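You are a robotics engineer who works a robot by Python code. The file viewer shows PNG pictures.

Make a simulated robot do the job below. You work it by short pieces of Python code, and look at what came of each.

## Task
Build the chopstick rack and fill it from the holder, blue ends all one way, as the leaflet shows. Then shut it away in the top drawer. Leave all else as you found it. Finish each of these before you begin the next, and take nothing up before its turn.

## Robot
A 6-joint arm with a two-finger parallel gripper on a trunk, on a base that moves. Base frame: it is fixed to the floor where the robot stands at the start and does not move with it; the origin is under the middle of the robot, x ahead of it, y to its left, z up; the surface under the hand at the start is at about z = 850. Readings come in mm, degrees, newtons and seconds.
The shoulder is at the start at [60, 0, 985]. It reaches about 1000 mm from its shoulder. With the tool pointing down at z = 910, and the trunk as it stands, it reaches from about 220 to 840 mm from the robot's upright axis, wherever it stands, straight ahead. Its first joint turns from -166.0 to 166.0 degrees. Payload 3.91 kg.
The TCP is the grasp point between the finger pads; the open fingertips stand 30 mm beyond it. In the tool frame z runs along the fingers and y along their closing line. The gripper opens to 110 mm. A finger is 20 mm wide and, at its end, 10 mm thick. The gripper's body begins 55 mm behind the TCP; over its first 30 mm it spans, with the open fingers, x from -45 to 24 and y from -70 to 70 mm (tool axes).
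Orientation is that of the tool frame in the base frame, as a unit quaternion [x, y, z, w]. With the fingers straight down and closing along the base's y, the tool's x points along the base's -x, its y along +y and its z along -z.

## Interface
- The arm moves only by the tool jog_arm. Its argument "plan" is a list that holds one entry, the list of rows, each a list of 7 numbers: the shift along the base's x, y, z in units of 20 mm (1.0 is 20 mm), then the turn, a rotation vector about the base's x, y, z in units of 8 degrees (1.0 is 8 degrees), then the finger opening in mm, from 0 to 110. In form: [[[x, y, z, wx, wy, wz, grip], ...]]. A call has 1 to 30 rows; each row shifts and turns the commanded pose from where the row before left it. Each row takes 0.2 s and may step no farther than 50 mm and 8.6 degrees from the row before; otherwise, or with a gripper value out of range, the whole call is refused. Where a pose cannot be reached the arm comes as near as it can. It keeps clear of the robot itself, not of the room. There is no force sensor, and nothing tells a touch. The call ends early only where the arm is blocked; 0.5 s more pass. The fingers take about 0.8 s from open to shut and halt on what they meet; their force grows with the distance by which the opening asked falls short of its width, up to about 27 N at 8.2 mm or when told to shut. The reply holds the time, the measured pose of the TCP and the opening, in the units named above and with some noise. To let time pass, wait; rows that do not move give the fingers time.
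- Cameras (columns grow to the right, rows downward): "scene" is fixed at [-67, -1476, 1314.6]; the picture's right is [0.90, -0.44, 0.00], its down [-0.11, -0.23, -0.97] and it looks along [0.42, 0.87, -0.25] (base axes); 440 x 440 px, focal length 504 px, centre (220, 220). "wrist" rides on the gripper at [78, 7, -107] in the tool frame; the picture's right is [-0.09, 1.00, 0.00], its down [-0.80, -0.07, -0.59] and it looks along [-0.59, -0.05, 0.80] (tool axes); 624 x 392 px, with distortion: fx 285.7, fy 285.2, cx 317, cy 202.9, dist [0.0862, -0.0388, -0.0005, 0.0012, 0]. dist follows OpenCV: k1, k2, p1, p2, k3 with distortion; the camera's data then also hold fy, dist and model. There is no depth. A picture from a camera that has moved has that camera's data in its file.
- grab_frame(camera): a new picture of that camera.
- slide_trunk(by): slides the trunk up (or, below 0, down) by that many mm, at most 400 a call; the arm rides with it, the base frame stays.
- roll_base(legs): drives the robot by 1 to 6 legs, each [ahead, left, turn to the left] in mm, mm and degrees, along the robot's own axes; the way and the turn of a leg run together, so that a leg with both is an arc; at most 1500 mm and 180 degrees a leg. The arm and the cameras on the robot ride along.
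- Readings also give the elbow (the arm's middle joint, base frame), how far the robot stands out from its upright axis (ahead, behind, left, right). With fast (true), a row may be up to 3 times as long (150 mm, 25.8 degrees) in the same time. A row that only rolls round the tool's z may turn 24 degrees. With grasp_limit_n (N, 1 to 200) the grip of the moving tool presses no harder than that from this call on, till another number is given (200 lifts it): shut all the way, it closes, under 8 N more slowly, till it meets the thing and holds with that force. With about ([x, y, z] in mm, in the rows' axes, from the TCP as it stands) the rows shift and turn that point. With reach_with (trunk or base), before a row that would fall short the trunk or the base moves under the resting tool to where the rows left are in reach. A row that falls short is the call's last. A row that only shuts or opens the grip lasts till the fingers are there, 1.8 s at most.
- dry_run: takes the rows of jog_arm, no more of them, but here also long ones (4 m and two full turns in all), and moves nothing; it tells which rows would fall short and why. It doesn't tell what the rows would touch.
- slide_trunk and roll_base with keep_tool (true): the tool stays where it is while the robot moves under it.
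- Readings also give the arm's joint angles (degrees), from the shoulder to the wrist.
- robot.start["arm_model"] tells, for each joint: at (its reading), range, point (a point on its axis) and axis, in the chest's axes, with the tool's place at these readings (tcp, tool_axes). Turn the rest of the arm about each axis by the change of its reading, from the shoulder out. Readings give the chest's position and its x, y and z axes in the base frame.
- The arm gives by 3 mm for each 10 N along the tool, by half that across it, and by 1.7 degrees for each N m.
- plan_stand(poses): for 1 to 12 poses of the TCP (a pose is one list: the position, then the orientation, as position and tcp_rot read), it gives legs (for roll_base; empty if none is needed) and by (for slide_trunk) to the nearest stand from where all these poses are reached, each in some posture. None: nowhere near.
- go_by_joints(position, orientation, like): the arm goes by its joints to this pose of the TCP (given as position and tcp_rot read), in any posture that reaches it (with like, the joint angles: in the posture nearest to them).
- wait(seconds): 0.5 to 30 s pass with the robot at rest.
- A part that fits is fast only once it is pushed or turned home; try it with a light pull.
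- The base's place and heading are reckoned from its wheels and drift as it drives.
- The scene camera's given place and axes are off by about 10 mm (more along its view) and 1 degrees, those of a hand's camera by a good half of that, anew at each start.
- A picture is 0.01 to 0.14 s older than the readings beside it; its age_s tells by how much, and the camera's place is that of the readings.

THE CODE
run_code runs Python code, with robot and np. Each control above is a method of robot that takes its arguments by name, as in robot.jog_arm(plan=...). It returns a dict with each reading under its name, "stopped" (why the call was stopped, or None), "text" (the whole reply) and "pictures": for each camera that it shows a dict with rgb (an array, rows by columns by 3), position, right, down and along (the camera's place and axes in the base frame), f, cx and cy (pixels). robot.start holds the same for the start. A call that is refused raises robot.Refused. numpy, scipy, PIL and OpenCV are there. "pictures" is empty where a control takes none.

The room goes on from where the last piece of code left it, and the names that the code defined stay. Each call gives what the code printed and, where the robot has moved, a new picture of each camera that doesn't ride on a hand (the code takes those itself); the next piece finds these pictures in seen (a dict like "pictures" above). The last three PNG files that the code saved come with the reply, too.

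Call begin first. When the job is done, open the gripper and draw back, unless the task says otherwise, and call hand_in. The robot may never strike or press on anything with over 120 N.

Request:
begin()

```text
The code runs in /workdir/runs/start0.
time: 0.0
position: [586.6, -156.5, 1098.4]
tcp_rot: [0.001, 1.0, 0.0, 0.0]
grip_width: 110.0
joint angles: [9.8, 32.2, 0.0, 61.1, 0.0, 86.7, -9.8]
elbow: [243.7, -31.2, 1372.5]
trunk travel left (down, up): [-400.0, 140.0]
robot x, y, heading: [-1.8, -0.4, 0.1]
stands out: [634.0, 280.0, 280.0, 280.0]
chest position: [1.3, -0.9, 984.5]
chest axes: [[1.0, 0.0, -0.0012], [0.0, 1.0, 0.0004], [0.0012, -0.0004, 1.0]]
at 0 s; pictures: scene
```

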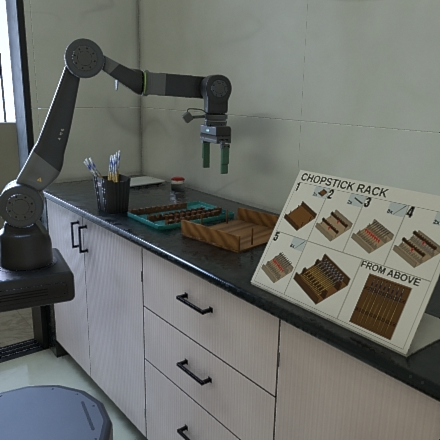

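```python
from PIL import Image
import cv2, json
print(robot.start.keys())
print(robot.start['arm_model'])
def save(im,name,s=1):
    I=Image.fromarray(im)
    if s!=1: I=I.resize((int(I.width*s),int(I.height*s)),Image.LANCZOS)
    I.save(name)
r=robot.grab_frame(camera='wrist')
print(r['text'])
p=r['pictures']['wrist']
print({k:v for k,v in p.items() if k!='rgb'})
save(p['rgb'],'w.png',2)
s=robot.start['pictures']['scene']
print({k:v for k,v in s.items() if k!='rgb'})
save(s['rgb'][160:370,240:440],'leaf.png',5)
save(s['rgb'],'s.png',2.5)
```

```text
dict_keys(['stopped', 'text', 'time', 'position', 'tcp_rot', 'grip_width', 'joint angles', 'elbow', 'trunk travel left (down, up)', 'robot x, y, heading', 'stands out', 'chest position', 'chest axes', 'pictures', 'arm_model'])
{'at': [9.76, 32.21, 0.0, 61.1, 0.0, 86.68, -9.77], 'range': [[-164.0, 164.0], [-84.0, 118.0], [0.0, 0.0], [2.0, 152.0], [-164.0, 164.0], [-115.0, 115.0], [-172.0, 172.0]], 'point': [[59.0, 0.3, -179.8], [58.8, 0.4, 0.2], [126.4, -11.2, 109.4], [242.5, -31.2, 390.9], [353.1, -50.2, 334.5], [582.9, -155.8, 320.7], [583.0, -155.8, 250.7]], 'axis': [[0.0012, -0.0004, -1.0], [0.1696, 0.9855, -0.0002], [0.0, 0.0, 0.0], [0.1696, 0.9855, -0.0002], [0.9839, -0.1693, -0.0564], [0.1696, 0.9855, -0.0002], [0.0014, -0.0004, -1.0]], 'slides': [False, False, False, False, False, False, False], 'tcp': [583.2, -155.9, 115.7], 'tool_axes': [[-1.0, -0.0001, -0.0014], [-0.0001, 1.0, -0.0004], [0.0014, -0.0004, -1.0]]}
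taken
{'position': array([ 509.2, -150.4, 1203.9]), 'right': array([ 8.92e-02,  9.96e-01, -2.00e-04]), 'down': array([ 0.8015, -0.0717,  0.5937]), 'along': array([ 0.5913, -0.0531, -0.8047]), 'f': 285.7, 'cx': 317.0, 'cy': 202.9, 'fy': 285.2, 'dist': array([ 0.0862, -0.0388, -0.0005,  0.0012,  0.    ]), 'model': 'radial', 'age_s': 0.018}
{'position': array([  -67. , -1476. ,  1314.6]), 'right': array([ 0.8998, -0.4362,  0.    ]), 'down': array([-0.1109, -0.2288, -0.9671]), 'along': array([ 0.4219,  0.8703, -0.2543]), 'f': 504.3, 'cx': 220.0, 'cy': 220.0, 'age_s': 0.041}
at 0 s; pictures: w.png, leaf.png, s.png
```

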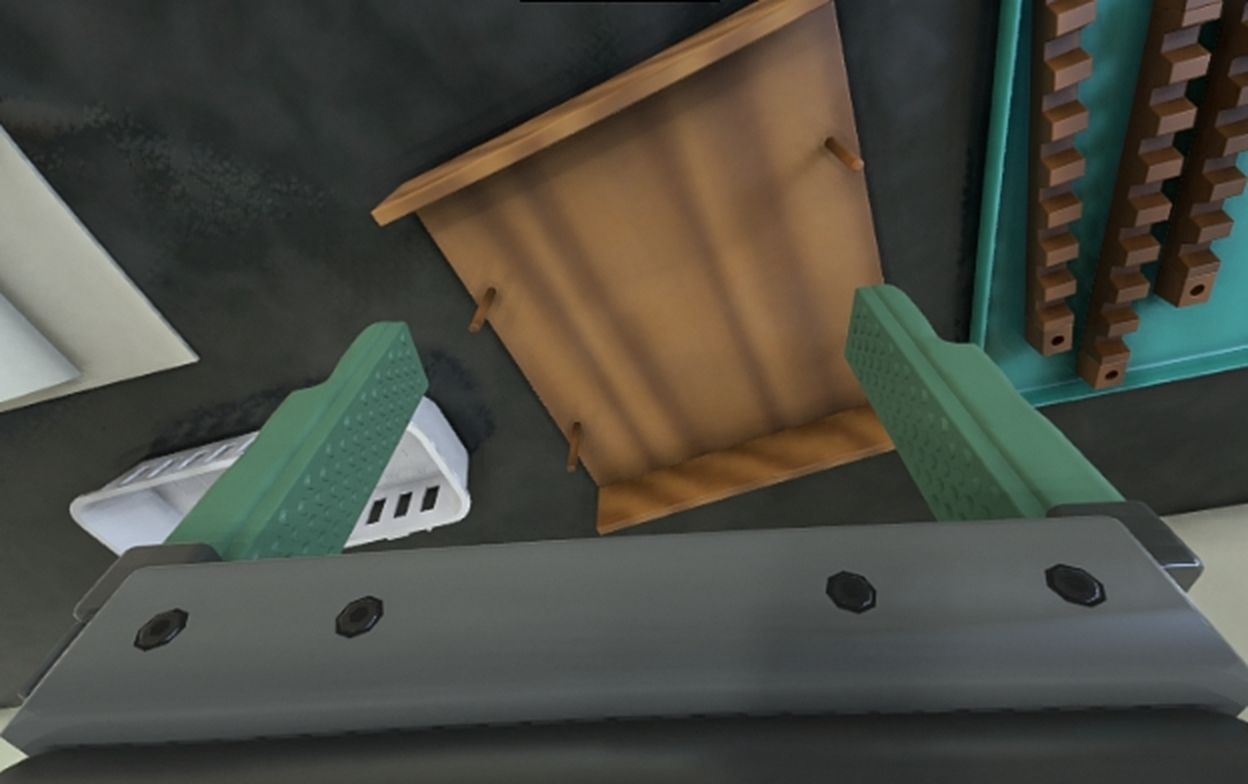

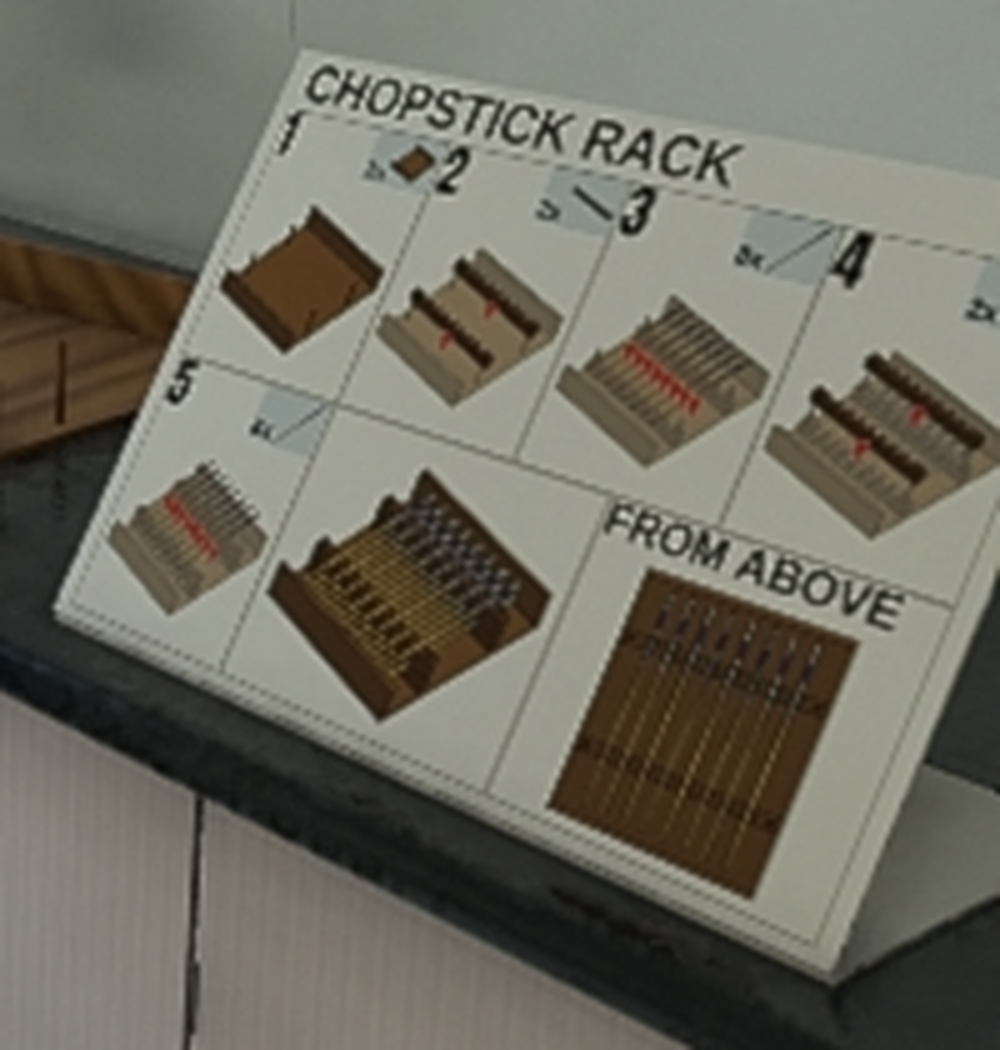

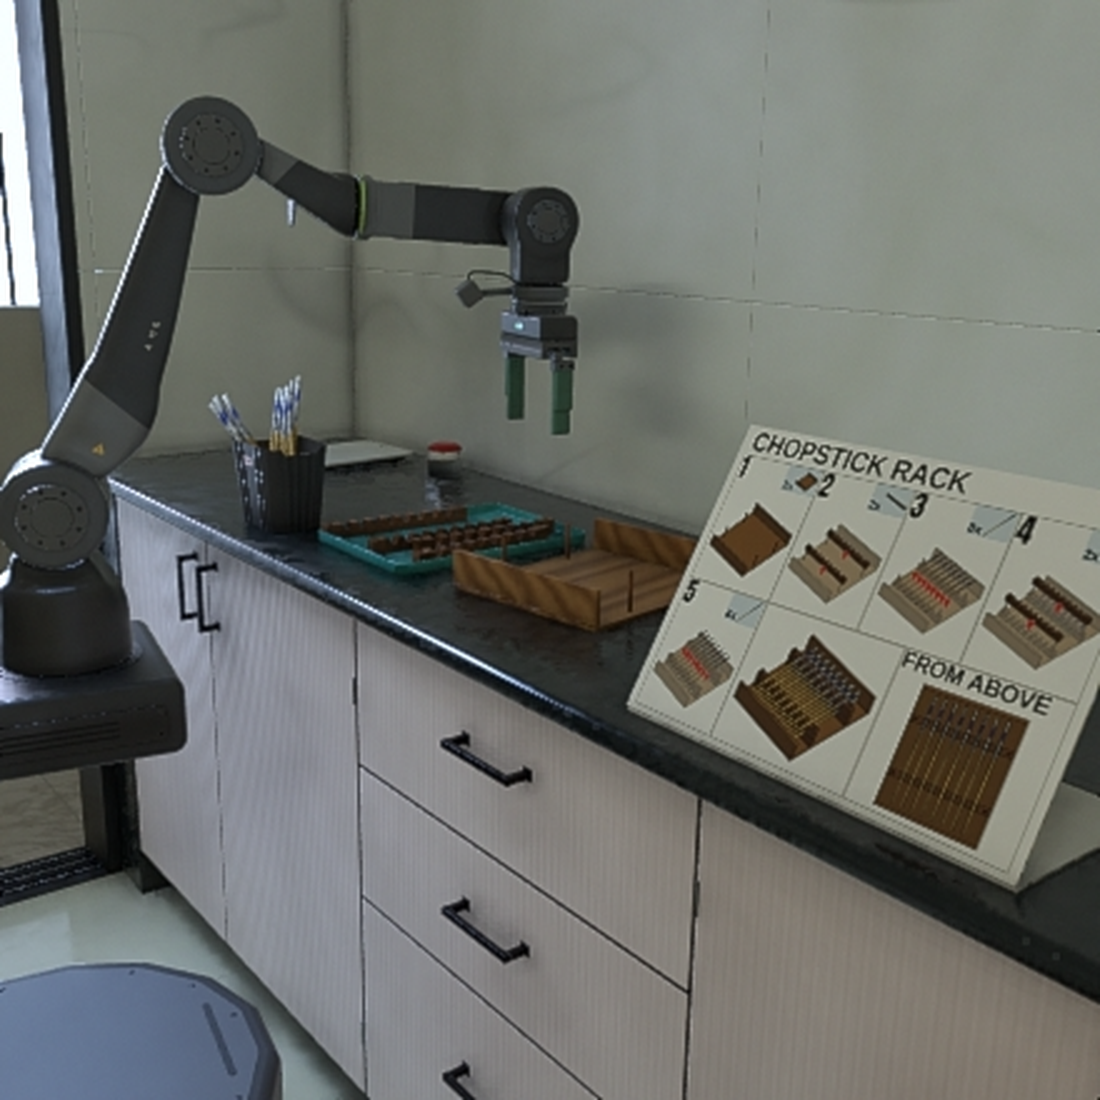

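```python
lib = r'''
import numpy as np, cv2, time
from PIL import Image
from scipy.spatial.transform import Rotation as Rot
np.set_printoptions(precision=2,suppress=True,linewidth=150)
def save(im,name,s=1):
    I=Image.fromarray(np.ascontiguousarray(im))
    if s!=1: I=I.resize((int(I.width*s),int(I.height*s)),Image.LANCZOS)
    I.save(name)
def Kof(p): return np.array([[p['f'],0,p['cx']],[0,p.get('fy',p['f']),p['cy']],[0,0,1.]])
def Dof(p): return np.array(p.get('dist',np.zeros(5)),float)
def Rof(p): 
    M=np.array([p['right'],p['down'],p['along']],float).T
    u,s,vt=np.linalg.svd(M); return u@vt
def ray(p,uv):
    n=cv2.undistortPoints(np.array(uv,float).reshape(-1,1,2),Kof(p),Dof(p)).reshape(-1,2)
    d=np.c_[n,np.ones(len(n))]@Rof(p).T
    d/=np.linalg.norm(d,axis=1)[:,None]
    return d if np.ndim(uv)>1 else d[0]
def onz(p,uv,z):
    d=ray(p,uv); o=np.array(p['position'],float)
    t=(z-o[2])/d[...,2]
    return o+d*np.asarray(t)[...,None]
def proj(p,X):
    X=np.array(X,float); Xc=(X.reshape(-1,3)-p['position'])@Rof(p)
    uv,_=cv2.projectPoints(Xc,np.zeros(3),np.zeros(3),Kof(p),Dof(p))
    uv=uv.reshape(-1,2)
    return uv if X.ndim>1 else uv[0]
def tri(obs):
    A=np.zeros((3,3));b=np.zeros(3)
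    for p,uv in obs:
        d=ray(p,uv);M=np.eye(3)-np.outer(d,d);A+=M;b+=M@p['position']
    X=np.linalg.solve(A,b)
    return X,[np.round(proj(p,X)-uv,1) for p,uv in obs]
'''
open('lib.py','w').write(lib); exec(lib)
S=robot.start['pictures']['scene']
for n,uv in dict(leafBL=(251,284),leafBR=(407,356),holder=(113,212),edge1=(45,193),edge2=(143,245),edge3=(280,316),jar=(178,190),rackc=(238,252),rackc2=(182,235)).items():
    print(n,onz(S,uv,850))
print(robot.start['text'])
r=robot.dry_run(plan=[[[-15,-25,0,0,0,0,110]]]);print(r)
```

```text
leafBL [ 503.71 -472.39  850.  ]
leafBR [ 587.51 -892.6   850.  ]
holder [385.5 403.2 850. ]
edge1 [198.13 896.05 850.  ]
edge2 [361.88 -53.22 850.  ]
edge3 [ 471.2  -654.86  850.  ]
jar [767.85 696.99 850.  ]
rackc [ 590.88 -239.35  850.  ]
rackc2 [508.78  -4.74 850.  ]
time: 0.0
position: [586.6, -156.5, 1098.4]
tcp_rot: [0.001, 1.0, 0.0, 0.0]
grip_width: 110.0
joint angles: [9.8, 32.2, 0.0, 61.1, 0.0, 86.7, -9.8]
elbow: [243.7, -31.2, 1372.5]
trunk travel left (down, up): [-400.0, 140.0]
robot x, y, heading: [-1.8, -0.4, 0.1]
stands out: [634.0, 280.0, 280.0, 280.0]
chest position: [1.3, -0.9, 984.5]
chest axes: [[1.0, 0.0, -0.0012], [0.0, 1.0, 0.0004], [0.0012, -0.0004, 1.0]]
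{'stopped': None, 'text': 'every row is in reach', 'every row is in reach': '', 'pictures': {}}
at 0 s; pictures: scene
```

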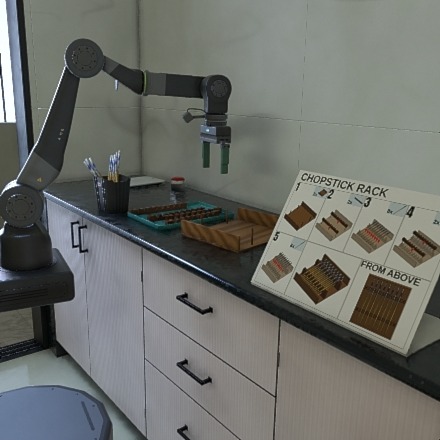

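```python
lib2 = r'''
R0=np.diag([-1.,1,-1])
def RZ(a): return Rot.from_euler('z',a,degrees=True).as_matrix()
def RY(a): return Rot.from_euler('y',a,degrees=True).as_matrix()
def RX(a): return Rot.from_euler('x',a,degrees=True).as_matrix()
def ori(yaw=0,pitch=0,roll=0): return RZ(yaw)@RY(-pitch)@RX(roll)@R0
class ST: pass
def upd(r):
    if 'position' in r:
        st.r=r; st.p=np.array(r['position'],float); st.R=Rot.from_quat(r['tcp_rot']).as_matrix(); st.w=r['grip_width']
    return r
def resync():
    st.cp=st.p.copy(); st.cR=st.R.copy()
def rows_to(p0,R0_,p1,R1,g,step=40,astep=7.5):
    dp=np.array(p1,float)-p0; rv=Rot.from_matrix(R1@R0_.T).as_rotvec(degrees=True)
    n=max(1,int(np.ceil(max(np.linalg.norm(dp)/step,np.linalg.norm(rv)/astep)-1e-9)))
    return [list(map(float,np.r_[dp/n/20,rv/n/8,g])) for _ in range(n)]
def run_rows(rows,**kw):
    for i in range(0,len(rows),30):
        r=upd(robot.jog_arm(plan=[rows[i:i+30]],**kw))
        if r['stopped']:
            print('STOPPED',r['stopped'],r['text']); resync(); return False
    return True
def path(wps,step=40,astep=7.5,hold=0,**kw):
    rows=[];p,R=st.cp,st.cR
    for w in wps:
        p1=p if w[0] is None else np.array(w[0],float); R1=R if len(w)<2 or w[1] is None else w[1]
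        if len(w)>2 and w[2] is not None: st.g=w[2]
        rows+=rows_to(p,R,p1,R1,st.g,step if len(w)<4 else w[3],astep); p,R=p1,R1
    rows+=[[0,0,0,0,0,0,st.g]]*hold
    st.cp,st.cR=p.copy(),R.copy()
    ok=run_rows(rows,**kw)
    e=st.p-st.cp; ea=np.linalg.norm(Rot.from_matrix(st.R@st.cR.T).as_rotvec(degrees=True))
    if np.linalg.norm(e)>4 or ea>2: print('  dev',e,round(ea,2), st.r['text'][:200] if np.linalg.norm(e)>10 else '')
    return ok
def mv(p=None,R=None,g=None,step=40,astep=7.5,**kw): return path([(p,R,g)],step,astep,**kw)
def rel(d,**kw): return mv(st.cp+np.array(d,float),**kw)
def grip(g,**kw):
    st.g=g; run_rows([[0,0,0,0,0,0,g]],**kw); return st.w
def dry(wps):
    rows=[];p,R=st.cp,st.cR
    for w in wps:
        rows+=rows_to(p,R,w[0],w[1],st.g,200,30); p,R=np.array(w[0],float),w[1]
    return robot.dry_run(plan=[rows])['text']
def show(): print('p',st.p,'cmd',st.cp,'w',st.w,'j',st.r['joint angles'],'t',st.r['time'])
def snap(name=None,s=2,cam='wrist'):
    p=robot.grab_frame(camera=cam)['pictures'][cam]; p['tcp']=st.p.copy(); p['tR']=st.R.copy()
    if name:
        P[name]=p
        if s: save(p['rgb'],name+'.png',s)
    return p
def crop(p,x0,y0,x1,y1,s=5,name='c.png',grid=10):
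    im=p['rgb'][y0:y1,x0:x1]
    im=cv2.resize(im,None,fx=s,fy=s,interpolation=cv2.INTER_CUBIC)
    if grid:
        for x in range(-(-x0//grid)*grid,x1,grid):
            X=int((x-x0+.5)*s); cv2.line(im,(X,0),(X,8),(255,255,0),1)
            if x%(2*grid)==0: cv2.putText(im,str(x),(X-12,20),0,0.4,(255,255,0),1)
        for y in range(-(-y0//grid)*grid,y1,grid):
            Y=int((y-y0+.5)*s); cv2.line(im,(0,Y),(8,Y),(255,255,0),1)
            if y%(2*grid)==0: cv2.putText(im,str(y),(10,Y+4),0,0.4,(255,255,0),1)
    save(im,name)
'''
open('lib2.py','w').write(lib2); exec(lib2)
st=ST();P={}
upd(robot.start);resync();st.cR=ori();st.g=110
print(dry([((450,-400,1200),ori(0,20)),((420,-700,1180),ori(0,35))]))
path([((450,-400,1200),ori(0,20)),((420,-700,1180),ori(0,35))]);show()
p=snap('l1',None); save(p['rgb'][::-1,::-1],'l1.png',2)
```

```text
would fall short: row 4 (row 4: joint 3 at its end (1 is at the shoulder); short by 49.0 mm and 2.0 degrees; the last pose is in reach with the trunk moved by 100.0 mm; with reach_with the robot looks for a place from which the rows are in reach)
  dev [ 2.5 48.3  3. ] 2.24 time: 3.5
position: [422.5, -651.7, 1183.0]
tcp_rot: [0.002, 0.959, 0.001, 0.282]
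grip_width: 110.0
joint angles: [64.2, 58.1, 0.0, 2.7, 29.8, 101.7, -53.3]
elbow: [208.1, -302.5, 1253.8]
out of reach
p [ 422.5 -651.7 1183. ] cmd [ 420. -700. 1180.] w 110.0 j [64.2, 58.1, 0.0, 2.7, 29.8, 101.7, -53.3] t 3.5
at 4 s; pictures: scene, l1.png
```

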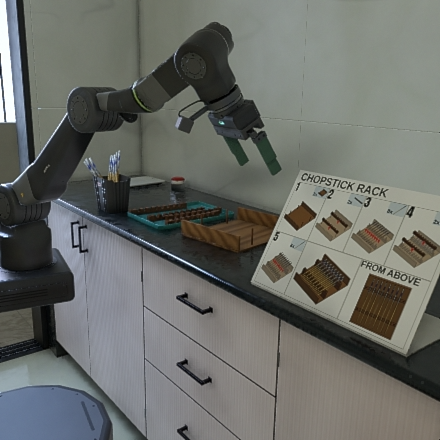

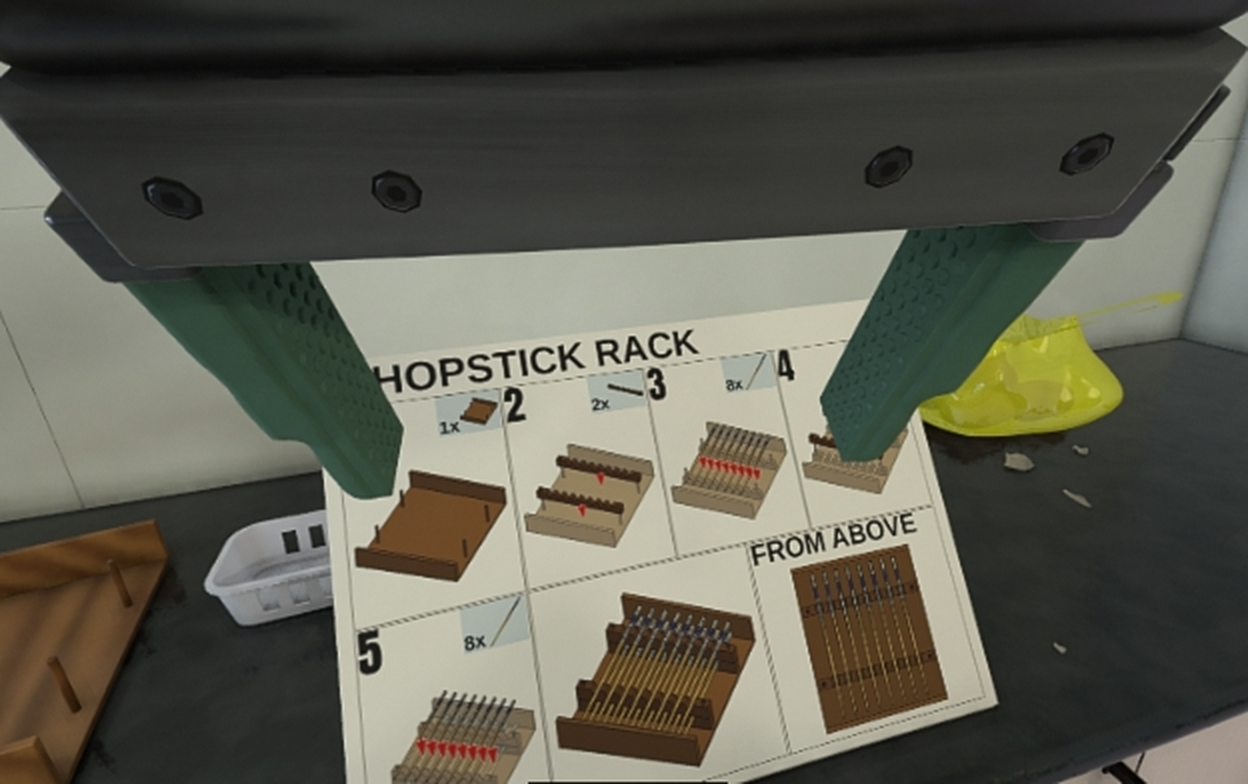

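```python
l1=P['l1']
print(tri([(l1,(624-1-997/2,392-1-704/2)),(S,(407,354))]))
print(tri([(l1,(624-1-878/2,392-1-588/2)),(S,(378,308))]))
print(tri([(l1,(624-1-412/2,392-1-472/2)),(S,(303,201))]))
resync()
print(dry([((480,-620,1110),ori(-15,30))]))
mv((480,-620,1110),ori(-15,30));show()
p=snap('l2',None); save(p['rgb'][::-1,::-1],'l2.png',2)
```

```text
(array([ 572.85, -907.54,  867.31]), [array([-0.3, -2.4]), array([ 1.2, -1.1])])
(array([ 587.2 , -829.27,  934.36]), [array([ -1.7, -17.2]), array([ 7.3, -8.6])])
(array([ 597.36, -544.03, 1064.87]), [array([ 0.2, -2. ]), array([ 0.5, -0.8])])
every row is in reach
p [ 479.  -619.1 1108.9] cmd [ 480. -620. 1110.] w 110.0 j [56.3, 50.7, 0.0, 29.1, 19.7, 77.3, -42.1] t 5.3
at 5 s; pictures: scene, l2.png
```

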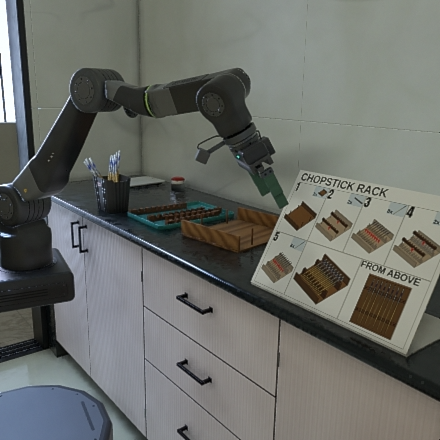

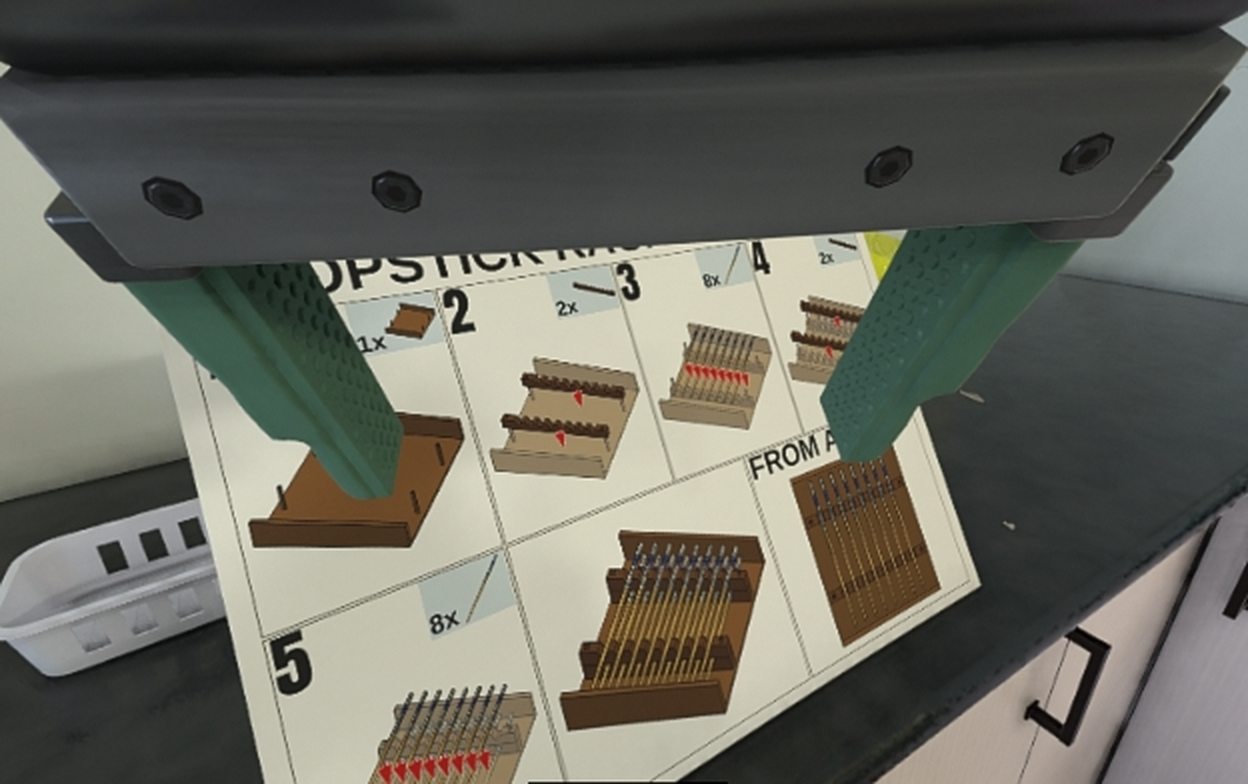

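```python
print(dry([((500,-670,1000),ori(-5,35)),((530,-730,1060),ori(-10,35))]))
mv((500,-670,1000),ori(-5,35));show()
p=snap('l3',None); save(p['rgb'][::-1,::-1][120:,120:560],'l3.png',3)
mv((530,-690,1060),ori(-20,35));show()
p=snap('l4',None); save(p['rgb'][::-1,::-1][120:,120:560],'l4.png',3)
```

```text
would fall short: row 2 (row 2: joint 3 at its end (1 is at the shoulder); short by 44.0 mm and 2.0 degrees; no clear posture reaches the last pose from here; it does with the base 0.0 mm ahead and -200.0 to the left; it does with the tool turned by [-21.0, -18.0, -12.0] degrees about the base axes; with reach_with the robot looks for a place from which the rows are in reach)
p [ 498.6 -669.1 1001. ] cmd [ 500. -670. 1000.] w 110.0 j [59.5, 63.4, 0.0, 22.0, 28.7, 74.3, -57.7] t 6.6
p [ 529.  -689.1 1061.7] cmd [ 530. -690. 1060.] w 110.0 j [56.3, 65.0, 0.0, 10.6, 20.2, 75.6, -36.2] t 7.5
at 7 s; pictures: scene, l3.png, l4.png
```

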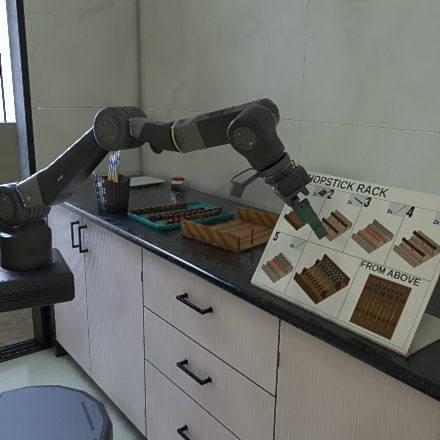

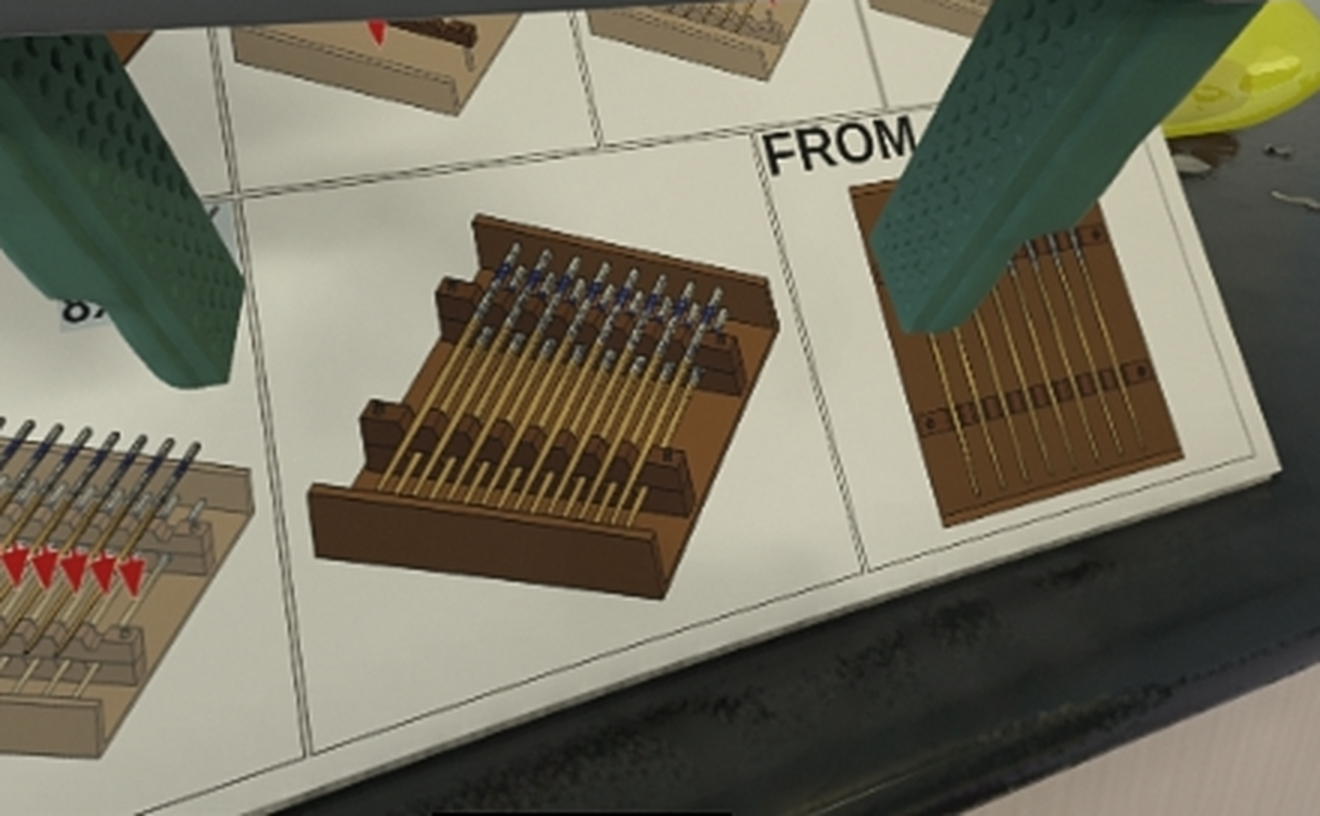

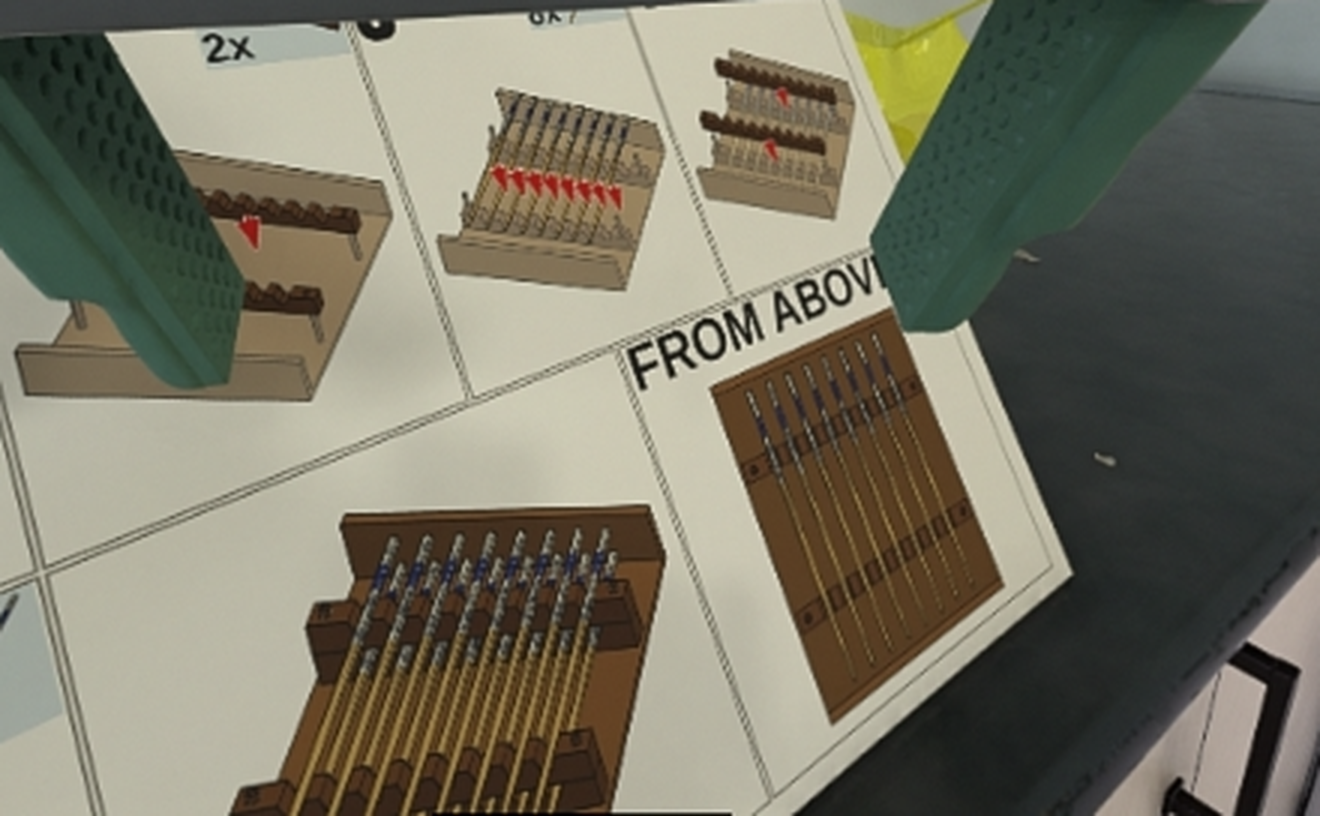

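```python
path([((450,-600,1120),ori(-10,25)),((480,-400,1150),ori(0,0)),((640,-130,1120),ori(0,-15))]);show()
def sn(name,s=2):
    p=snap(name,None); save(p['rgb'],name+'.png',s); return p
sn('a1')
mv((620,150,1120),ori(0,-15));sn('a2');show()
mv((480,330,1200),ori(20,-10));sn('a3');show()
```

```text
p [ 640.6 -128.3 1119. ] cmd [ 640. -130. 1120.] w 110.0 j [5.7, 46.3, 0.0, 36.1, -1.8, 112.3, -6.3] t 12.2
p [ 619.8  150.6 1120.6] cmd [ 620.  150. 1120.] w 110.0 j [-19.8, 43.6, 0.0, 39.3, 5.1, 111.0, 20.9] t 14.9
p [ 479.5  332.3 1198.3] cmd [ 480.  330. 1200.] w 110.0 j [-44.0, 34.5, 0.0, 41.6, 3.9, 113.3, 25.1] t 16.8
at 17 s; pictures: scene, a1.png, a2.png, a3.png
```

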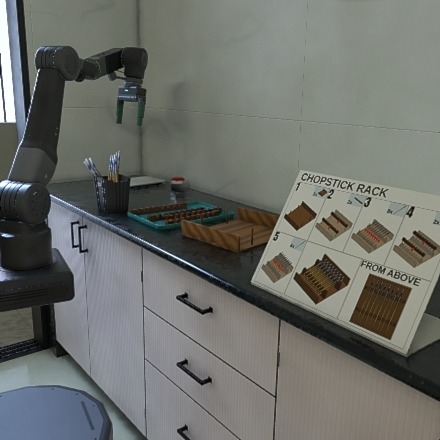

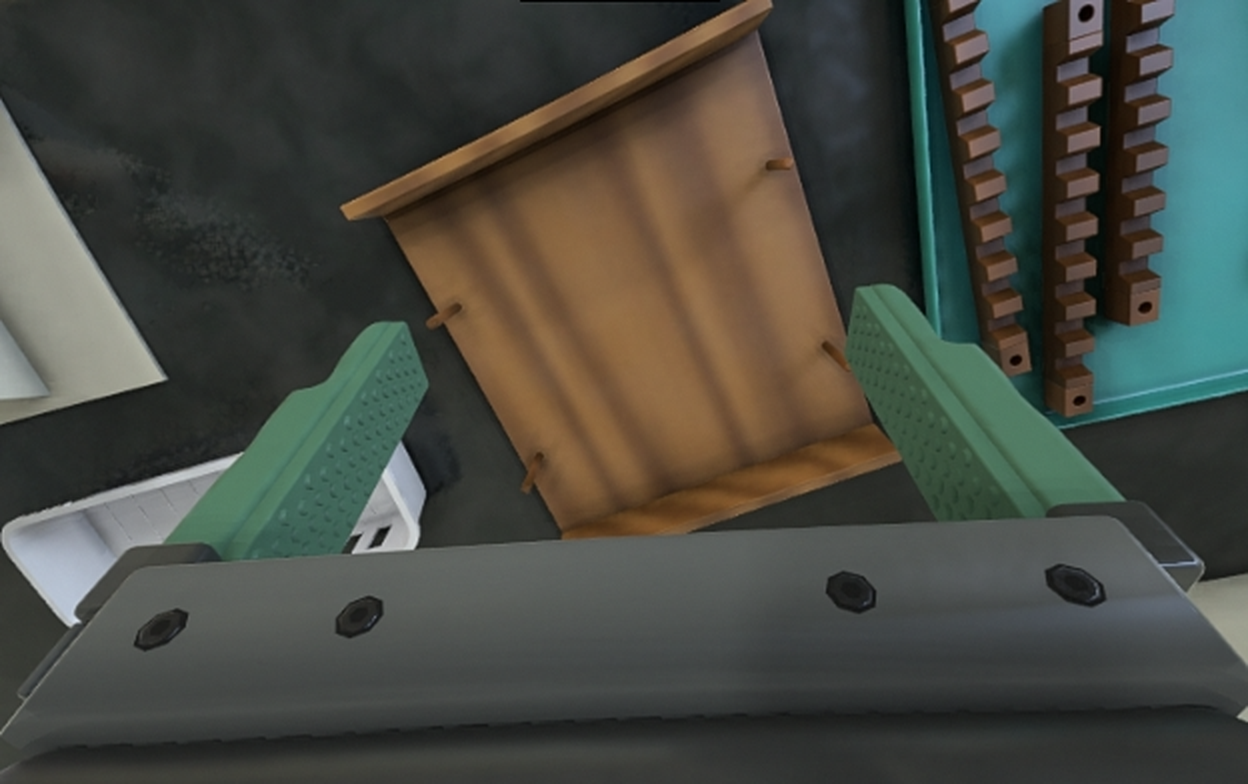

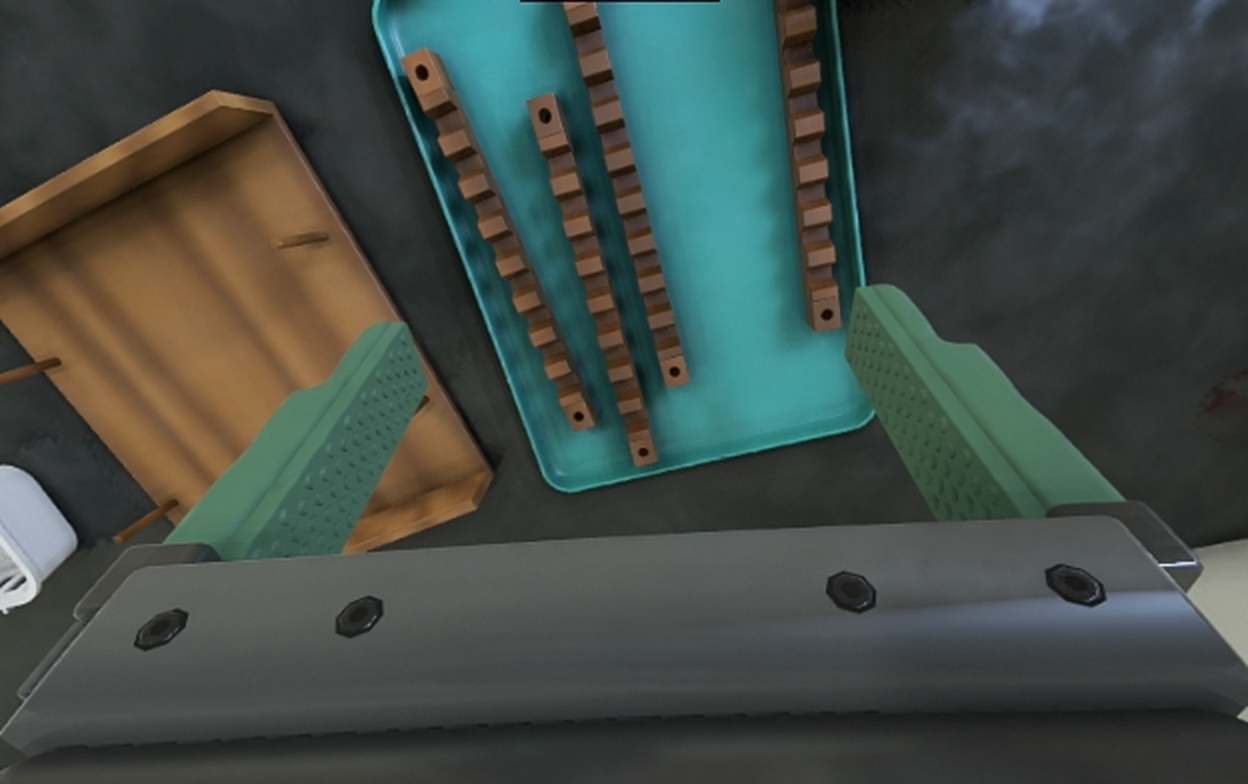

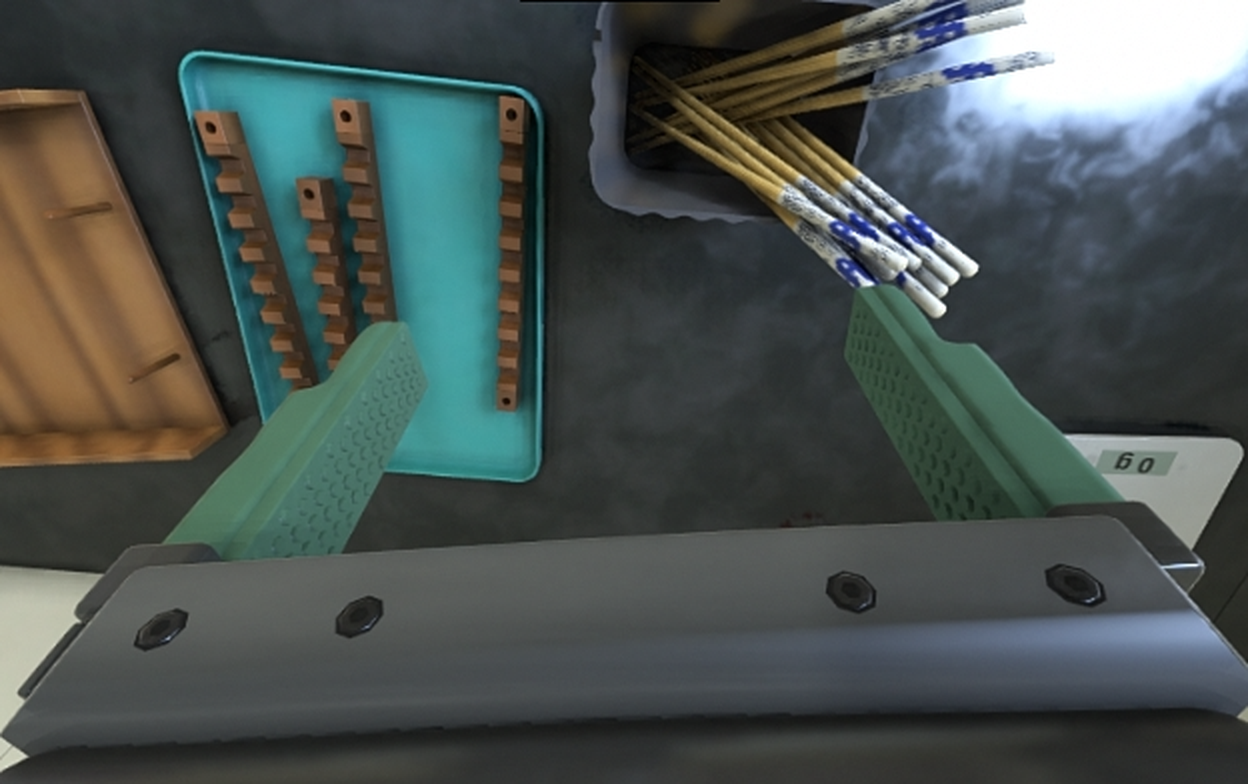

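```python
a1,a2,a3=P['a1'],P['a2'],P['a3']
h=lambda u,v:((u-.5)/2,(v-.5)/2)
H0={}
H0['An']=tri([(a2,h(421,72)),(a3,h(210,128))])
H0['Af']=tri([(a2,h(578,415)),(a1,h(1016,359))])
H0['Bn']=tri([(a2,h(545,116)),(a3,h(308,194)),(a1,h(1086,13))])
H0['Bf']=tri([(a2,h(643,452)),(a1,h(1079,400))])
H0['Cn']=(onz(a3,h(345,116),875),)
H0['Cf']=tri([(a2,h(674,371)),(a1,h(1145,307))])
H0['Dn']=(onz(a3,h(511,115),875),)
H0['Df']=tri([(a2,h(827,314)),(a3,h(507,401))])
for k,v in H0.items(): print(k,*v)
print('peg NL top',tri([(a1,h(788,163)),(a2,h(280,244)),(a3,h(49,215))]))
print('peg NL bot',tri([(a1,h(769,164)),(a2,h(324,236)),(a3,h(108,206))]))
print('peg FL bot',tri([(a1,h(827,345)),(a3,h(176,357))]))
print('peg FR top',tri([(a1,h(526,488)),(a2,h(118,540))]))
print('peg FR bot',tri([(a1,h(539,457)),(a2,h(173,504))]))
print('peg NR bot',tri([(a1,h(458,307)),(a2,h(57,363))]))
print('stick',tri([(a3,h(972,268)),(S,(119,151))]))
```

```text
An [509.57  37.31 884.99] [array([0.4, 0.3]), array([-0.3, -0.3])]
Af [717.35  96.49 881.57] [array([0.2, 1.3]), array([-0.2, -1.4])]
Bn [535.66  99.63 882.32] [array([-0.2,  1.4]), array([0.5, 0.6]), array([ 0.4, -2.4])]
Bf [748.56 138.83 880.94] [array([0.1, 1. ]), array([-0.2, -1.1])]
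Cn [478.49 119.27 875.  ]
Cf [690.54 163.94 881.13] [array([0.2, 1.3]), array([-0.1, -1.4])]
Dn [446.53 227.6  875.  ]
Df [658.11 260.69 883.02] [array([0.1, 0.1]), array([-0. , -0.1])]
peg NL top (array([590.38, -51.65, 911.27]), [array([-0.3, -2.1]), array([-0.2,  0.9]), array([0.8, 0.9])])
peg NL bot (array([590.38, -52.23, 863.46]), [array([-0.1, -1.3]), array([0.2, 0.9]), array([0.2, 0.2])])
peg FL bot (array([704.64, -13.36, 864.99]), [array([-0.3, -0.8]), array([0.1, 0.7])])
peg FR top (array([ 772.46, -217.09,  913.69]), [array([-0.1, -1. ]), array([0., 1.])])
peg FR bot (array([ 773.58, -217.48,  866.21]), [array([-0.1, -1. ]), array([0.1, 1. ])])
peg NR bot (array([ 660.45, -255.62,  864.45]), [array([-0.2, -1.1]), array([0.4, 1. ])])
stick (array([ 439.  ,  461.12, 1075.42]), [array([ 2.8, -3. ]), array([0.7, 0. ])])
at 17 s; pictures: none, as the robot has not moved
```

```python
# nominal camera in tool frame from the data
Rs=[];ts=[]
for k,p in P.items():
    Rs.append(p['tR'].T@Rof(p)); ts.append(p['tR'].T@(p['position']-p['tcp']))
print(np.array(ts)); Rc0=Rot.from_matrix(Rs).mean().as_matrix(); tc0=np.mean(ts,0); print(Rc0,tc0,[np.linalg.norm(Rot.from_matrix(x@Rc0.T).as_rotvec(degrees=True)).round(2) for x in Rs])
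def lookpose(T,d,R,uv=(317,130)):
    v=np.array([(uv[0]-317)/285.7,(uv[1]-202.9)/285.2,1]);v/=np.linalg.norm(v)
    c=np.array(T,float)-R@Rc0@v*d
    return c-R@tc0
T=(600,140,882)
views=[(T,300,ori(10,-10),(317,130)),(T,230,ori(10,-15),(317,150)),(T,260,ori(-40,-10),(317,130)),(T,240,ori(-80,-10),(317,110)),(T,260,ori(-80,10),(317,110)),(T,260,ori(-120,-10),(317,110)),(T,330,ori(50,-10),(317,110)),(T,260,ori(95,-10),(317,110))]
for v in views:
    q=lookpose(*v); print(q,dry([(q,v[2])]))
```

```text
[[  77.63    7.24 -106.68]
 [  76.84    6.03 -107.01]
 [  78.83    5.72 -105.95]
 [  78.65    5.37 -104.42]
 [  77.93    5.47 -105.61]
 [  79.84    5.77 -105.  ]
 [  78.27    6.67 -106.47]]
[[-0.09 -0.8  -0.59]
 [ 1.   -0.07 -0.05]
 [ 0.   -0.59  0.8 ]] [  78.28    6.04 -105.88] [np.float64(0.09), np.float64(0.17), np.float64(0.17), np.float64(0.18), np.float64(0.08), np.float64(0.04), np.float64(0.09)]
[ 595.36  143.15 1057.34] every row is in reach
[604.21 143.6  985.16] every row is in reach
[ 604.99  139.19 1018.24] every row is in reach
[ 604.76  116.74 1001.48] every row is in reach
[ 596.31  167.85 1019.98] every row is in reach
[ 590.64  121.37 1021.26] every row is in reach
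[ 604.41  150.16 1090.49] every row is in reach
[ 596.98  160.63 1021.26] every row is in reach
at 17 s; pictures: scene
```

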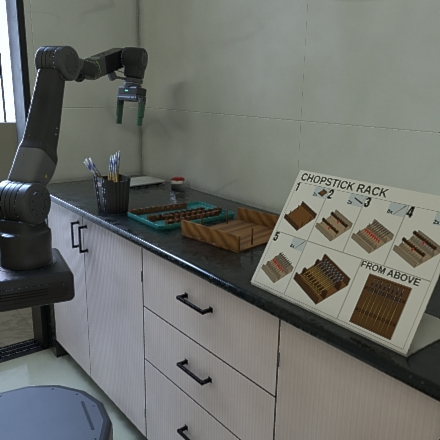

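```python
mv((560,200,1180),ori(10,-10))
mv(lookpose(*views[0]),views[0][2]);show()
for i in range(6):
    r=robot.wait(seconds=0.5); p=robot.grab_frame(camera='wrist')['pictures']['wrist']
    print(r['position'],r['tcp_rot'],r['robot x, y, heading'],r['chest position'],p['position'],p['along'].round(4).tolist(),r['joint angles'])
print(robot.grab_frame(camera='wrist').keys())
```

```text
p [ 595.4  143.1 1057.9] cmd [ 595.36  143.15 1057.34] w 110.0 j [-21.1, 38.9, 0.0, 57.3, 1.7, 93.5, 10.5] t 19.2
[595.8, 142.8, 1058.2] [-0.091, 0.992, -0.01, -0.087] [-1.8, -0.4, 0.1] [1.4, 0.9, 985.5] [ 536.9  138.6 1175.2] [0.447, 0.0265, -0.8942] [-21.0, 38.9, 0.0, 57.2, 1.6, 93.6, 10.5]
[595.8, 142.9, 1058.3] [-0.091, 0.992, -0.01, -0.087] [-1.8, -0.4, 0.1] [1.4, 0.9, 985.5] [ 536.9  138.7 1175.3] [0.447, 0.0264, -0.8942] [-21.1, 38.9, 0.0, 57.2, 1.6, 93.6, 10.5]
[595.8, 142.9, 1058.3] [-0.091, 0.992, -0.01, -0.087] [-1.8, -0.4, 0.1] [1.4, 0.9, 985.5] [ 536.9  138.7 1175.3] [0.447, 0.0265, -0.8942] [-21.1, 38.9, 0.0, 57.2, 1.6, 93.6, 10.5]
[595.8, 142.9, 1058.3] [-0.091, 0.992, -0.01, -0.087] [-1.8, -0.4, 0.1] [1.4, 0.9, 985.5] [ 536.9  138.7 1175.3] [0.447, 0.0265, -0.8942] [-21.1, 38.9, 0.0, 57.2, 1.6, 93.6, 10.5]
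[595.8, 142.9, 1058.3] [-0.091, 0.992, -0.01, -0.087] [-1.8, -0.4, 0.1] [1.4, 0.9, 985.5] [ 536.9  138.7 1175.3] [0.447, 0.0265, -0.8942] [-21.1, 38.9, 0.0, 57.2, 1.6, 93.6, 10.5]
[595.8, 142.9, 1058.3] [-0.091, 0.992, -0.01, -0.087] [-1.8, -0.4, 0.1] [1.4, 0.9, 985.5] [ 536.9  138.7 1175.3] [0.447, 0.0264, -0.8942] [-21.1, 38.9, 0.0, 57.2, 1.6, 93.6, 10.5]
dict_keys(['stopped', 'text', 'taken', 'pictures'])
at 22 s; pictures: scene
```

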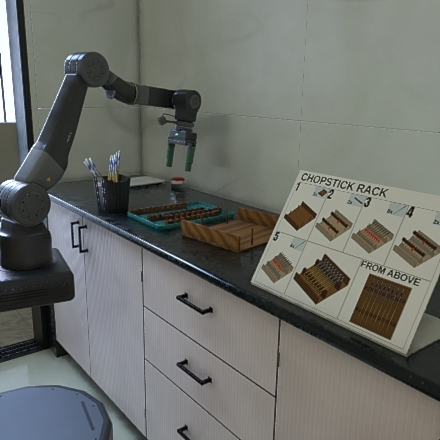

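```python
def settle(t=0.5): upd(robot.wait(seconds=t))
def sn(name,s=2,t=0.5):
    settle(t); p=snap(name,None)
    if s: save(p['rgb'],name+'.png',s)
    return p
order=[0,1,2,3,4,5,0,6,7]
for n,i in enumerate(order):
    v=views[i]; mv(lookpose(*v),v[2]); sn('c%d'%n,0)
mv(lookpose(*views[0]),views[0][2]); show()
def sheet(names,name='sheet.png',nc=3,s=1):
    ims=[P[n]['rgb'][:290] for n in names]
    while len(ims)%nc: ims.append(ims[0]*0)
    save(np.vstack([np.hstack(ims[i:i+nc]) for i in range(0,len(ims),nc)]),name,s)
sheet(['c%d'%n for n in range(9)])
```

```text
p [ 596.   142.5 1057.4] cmd [ 595.36  143.15 1057.34] w 110.0 j [-21.1, 39.2, 0.0, 56.8, 1.5, 93.9, 11.0] t 44.1
at 44 s; pictures: scene, sheet.png
```

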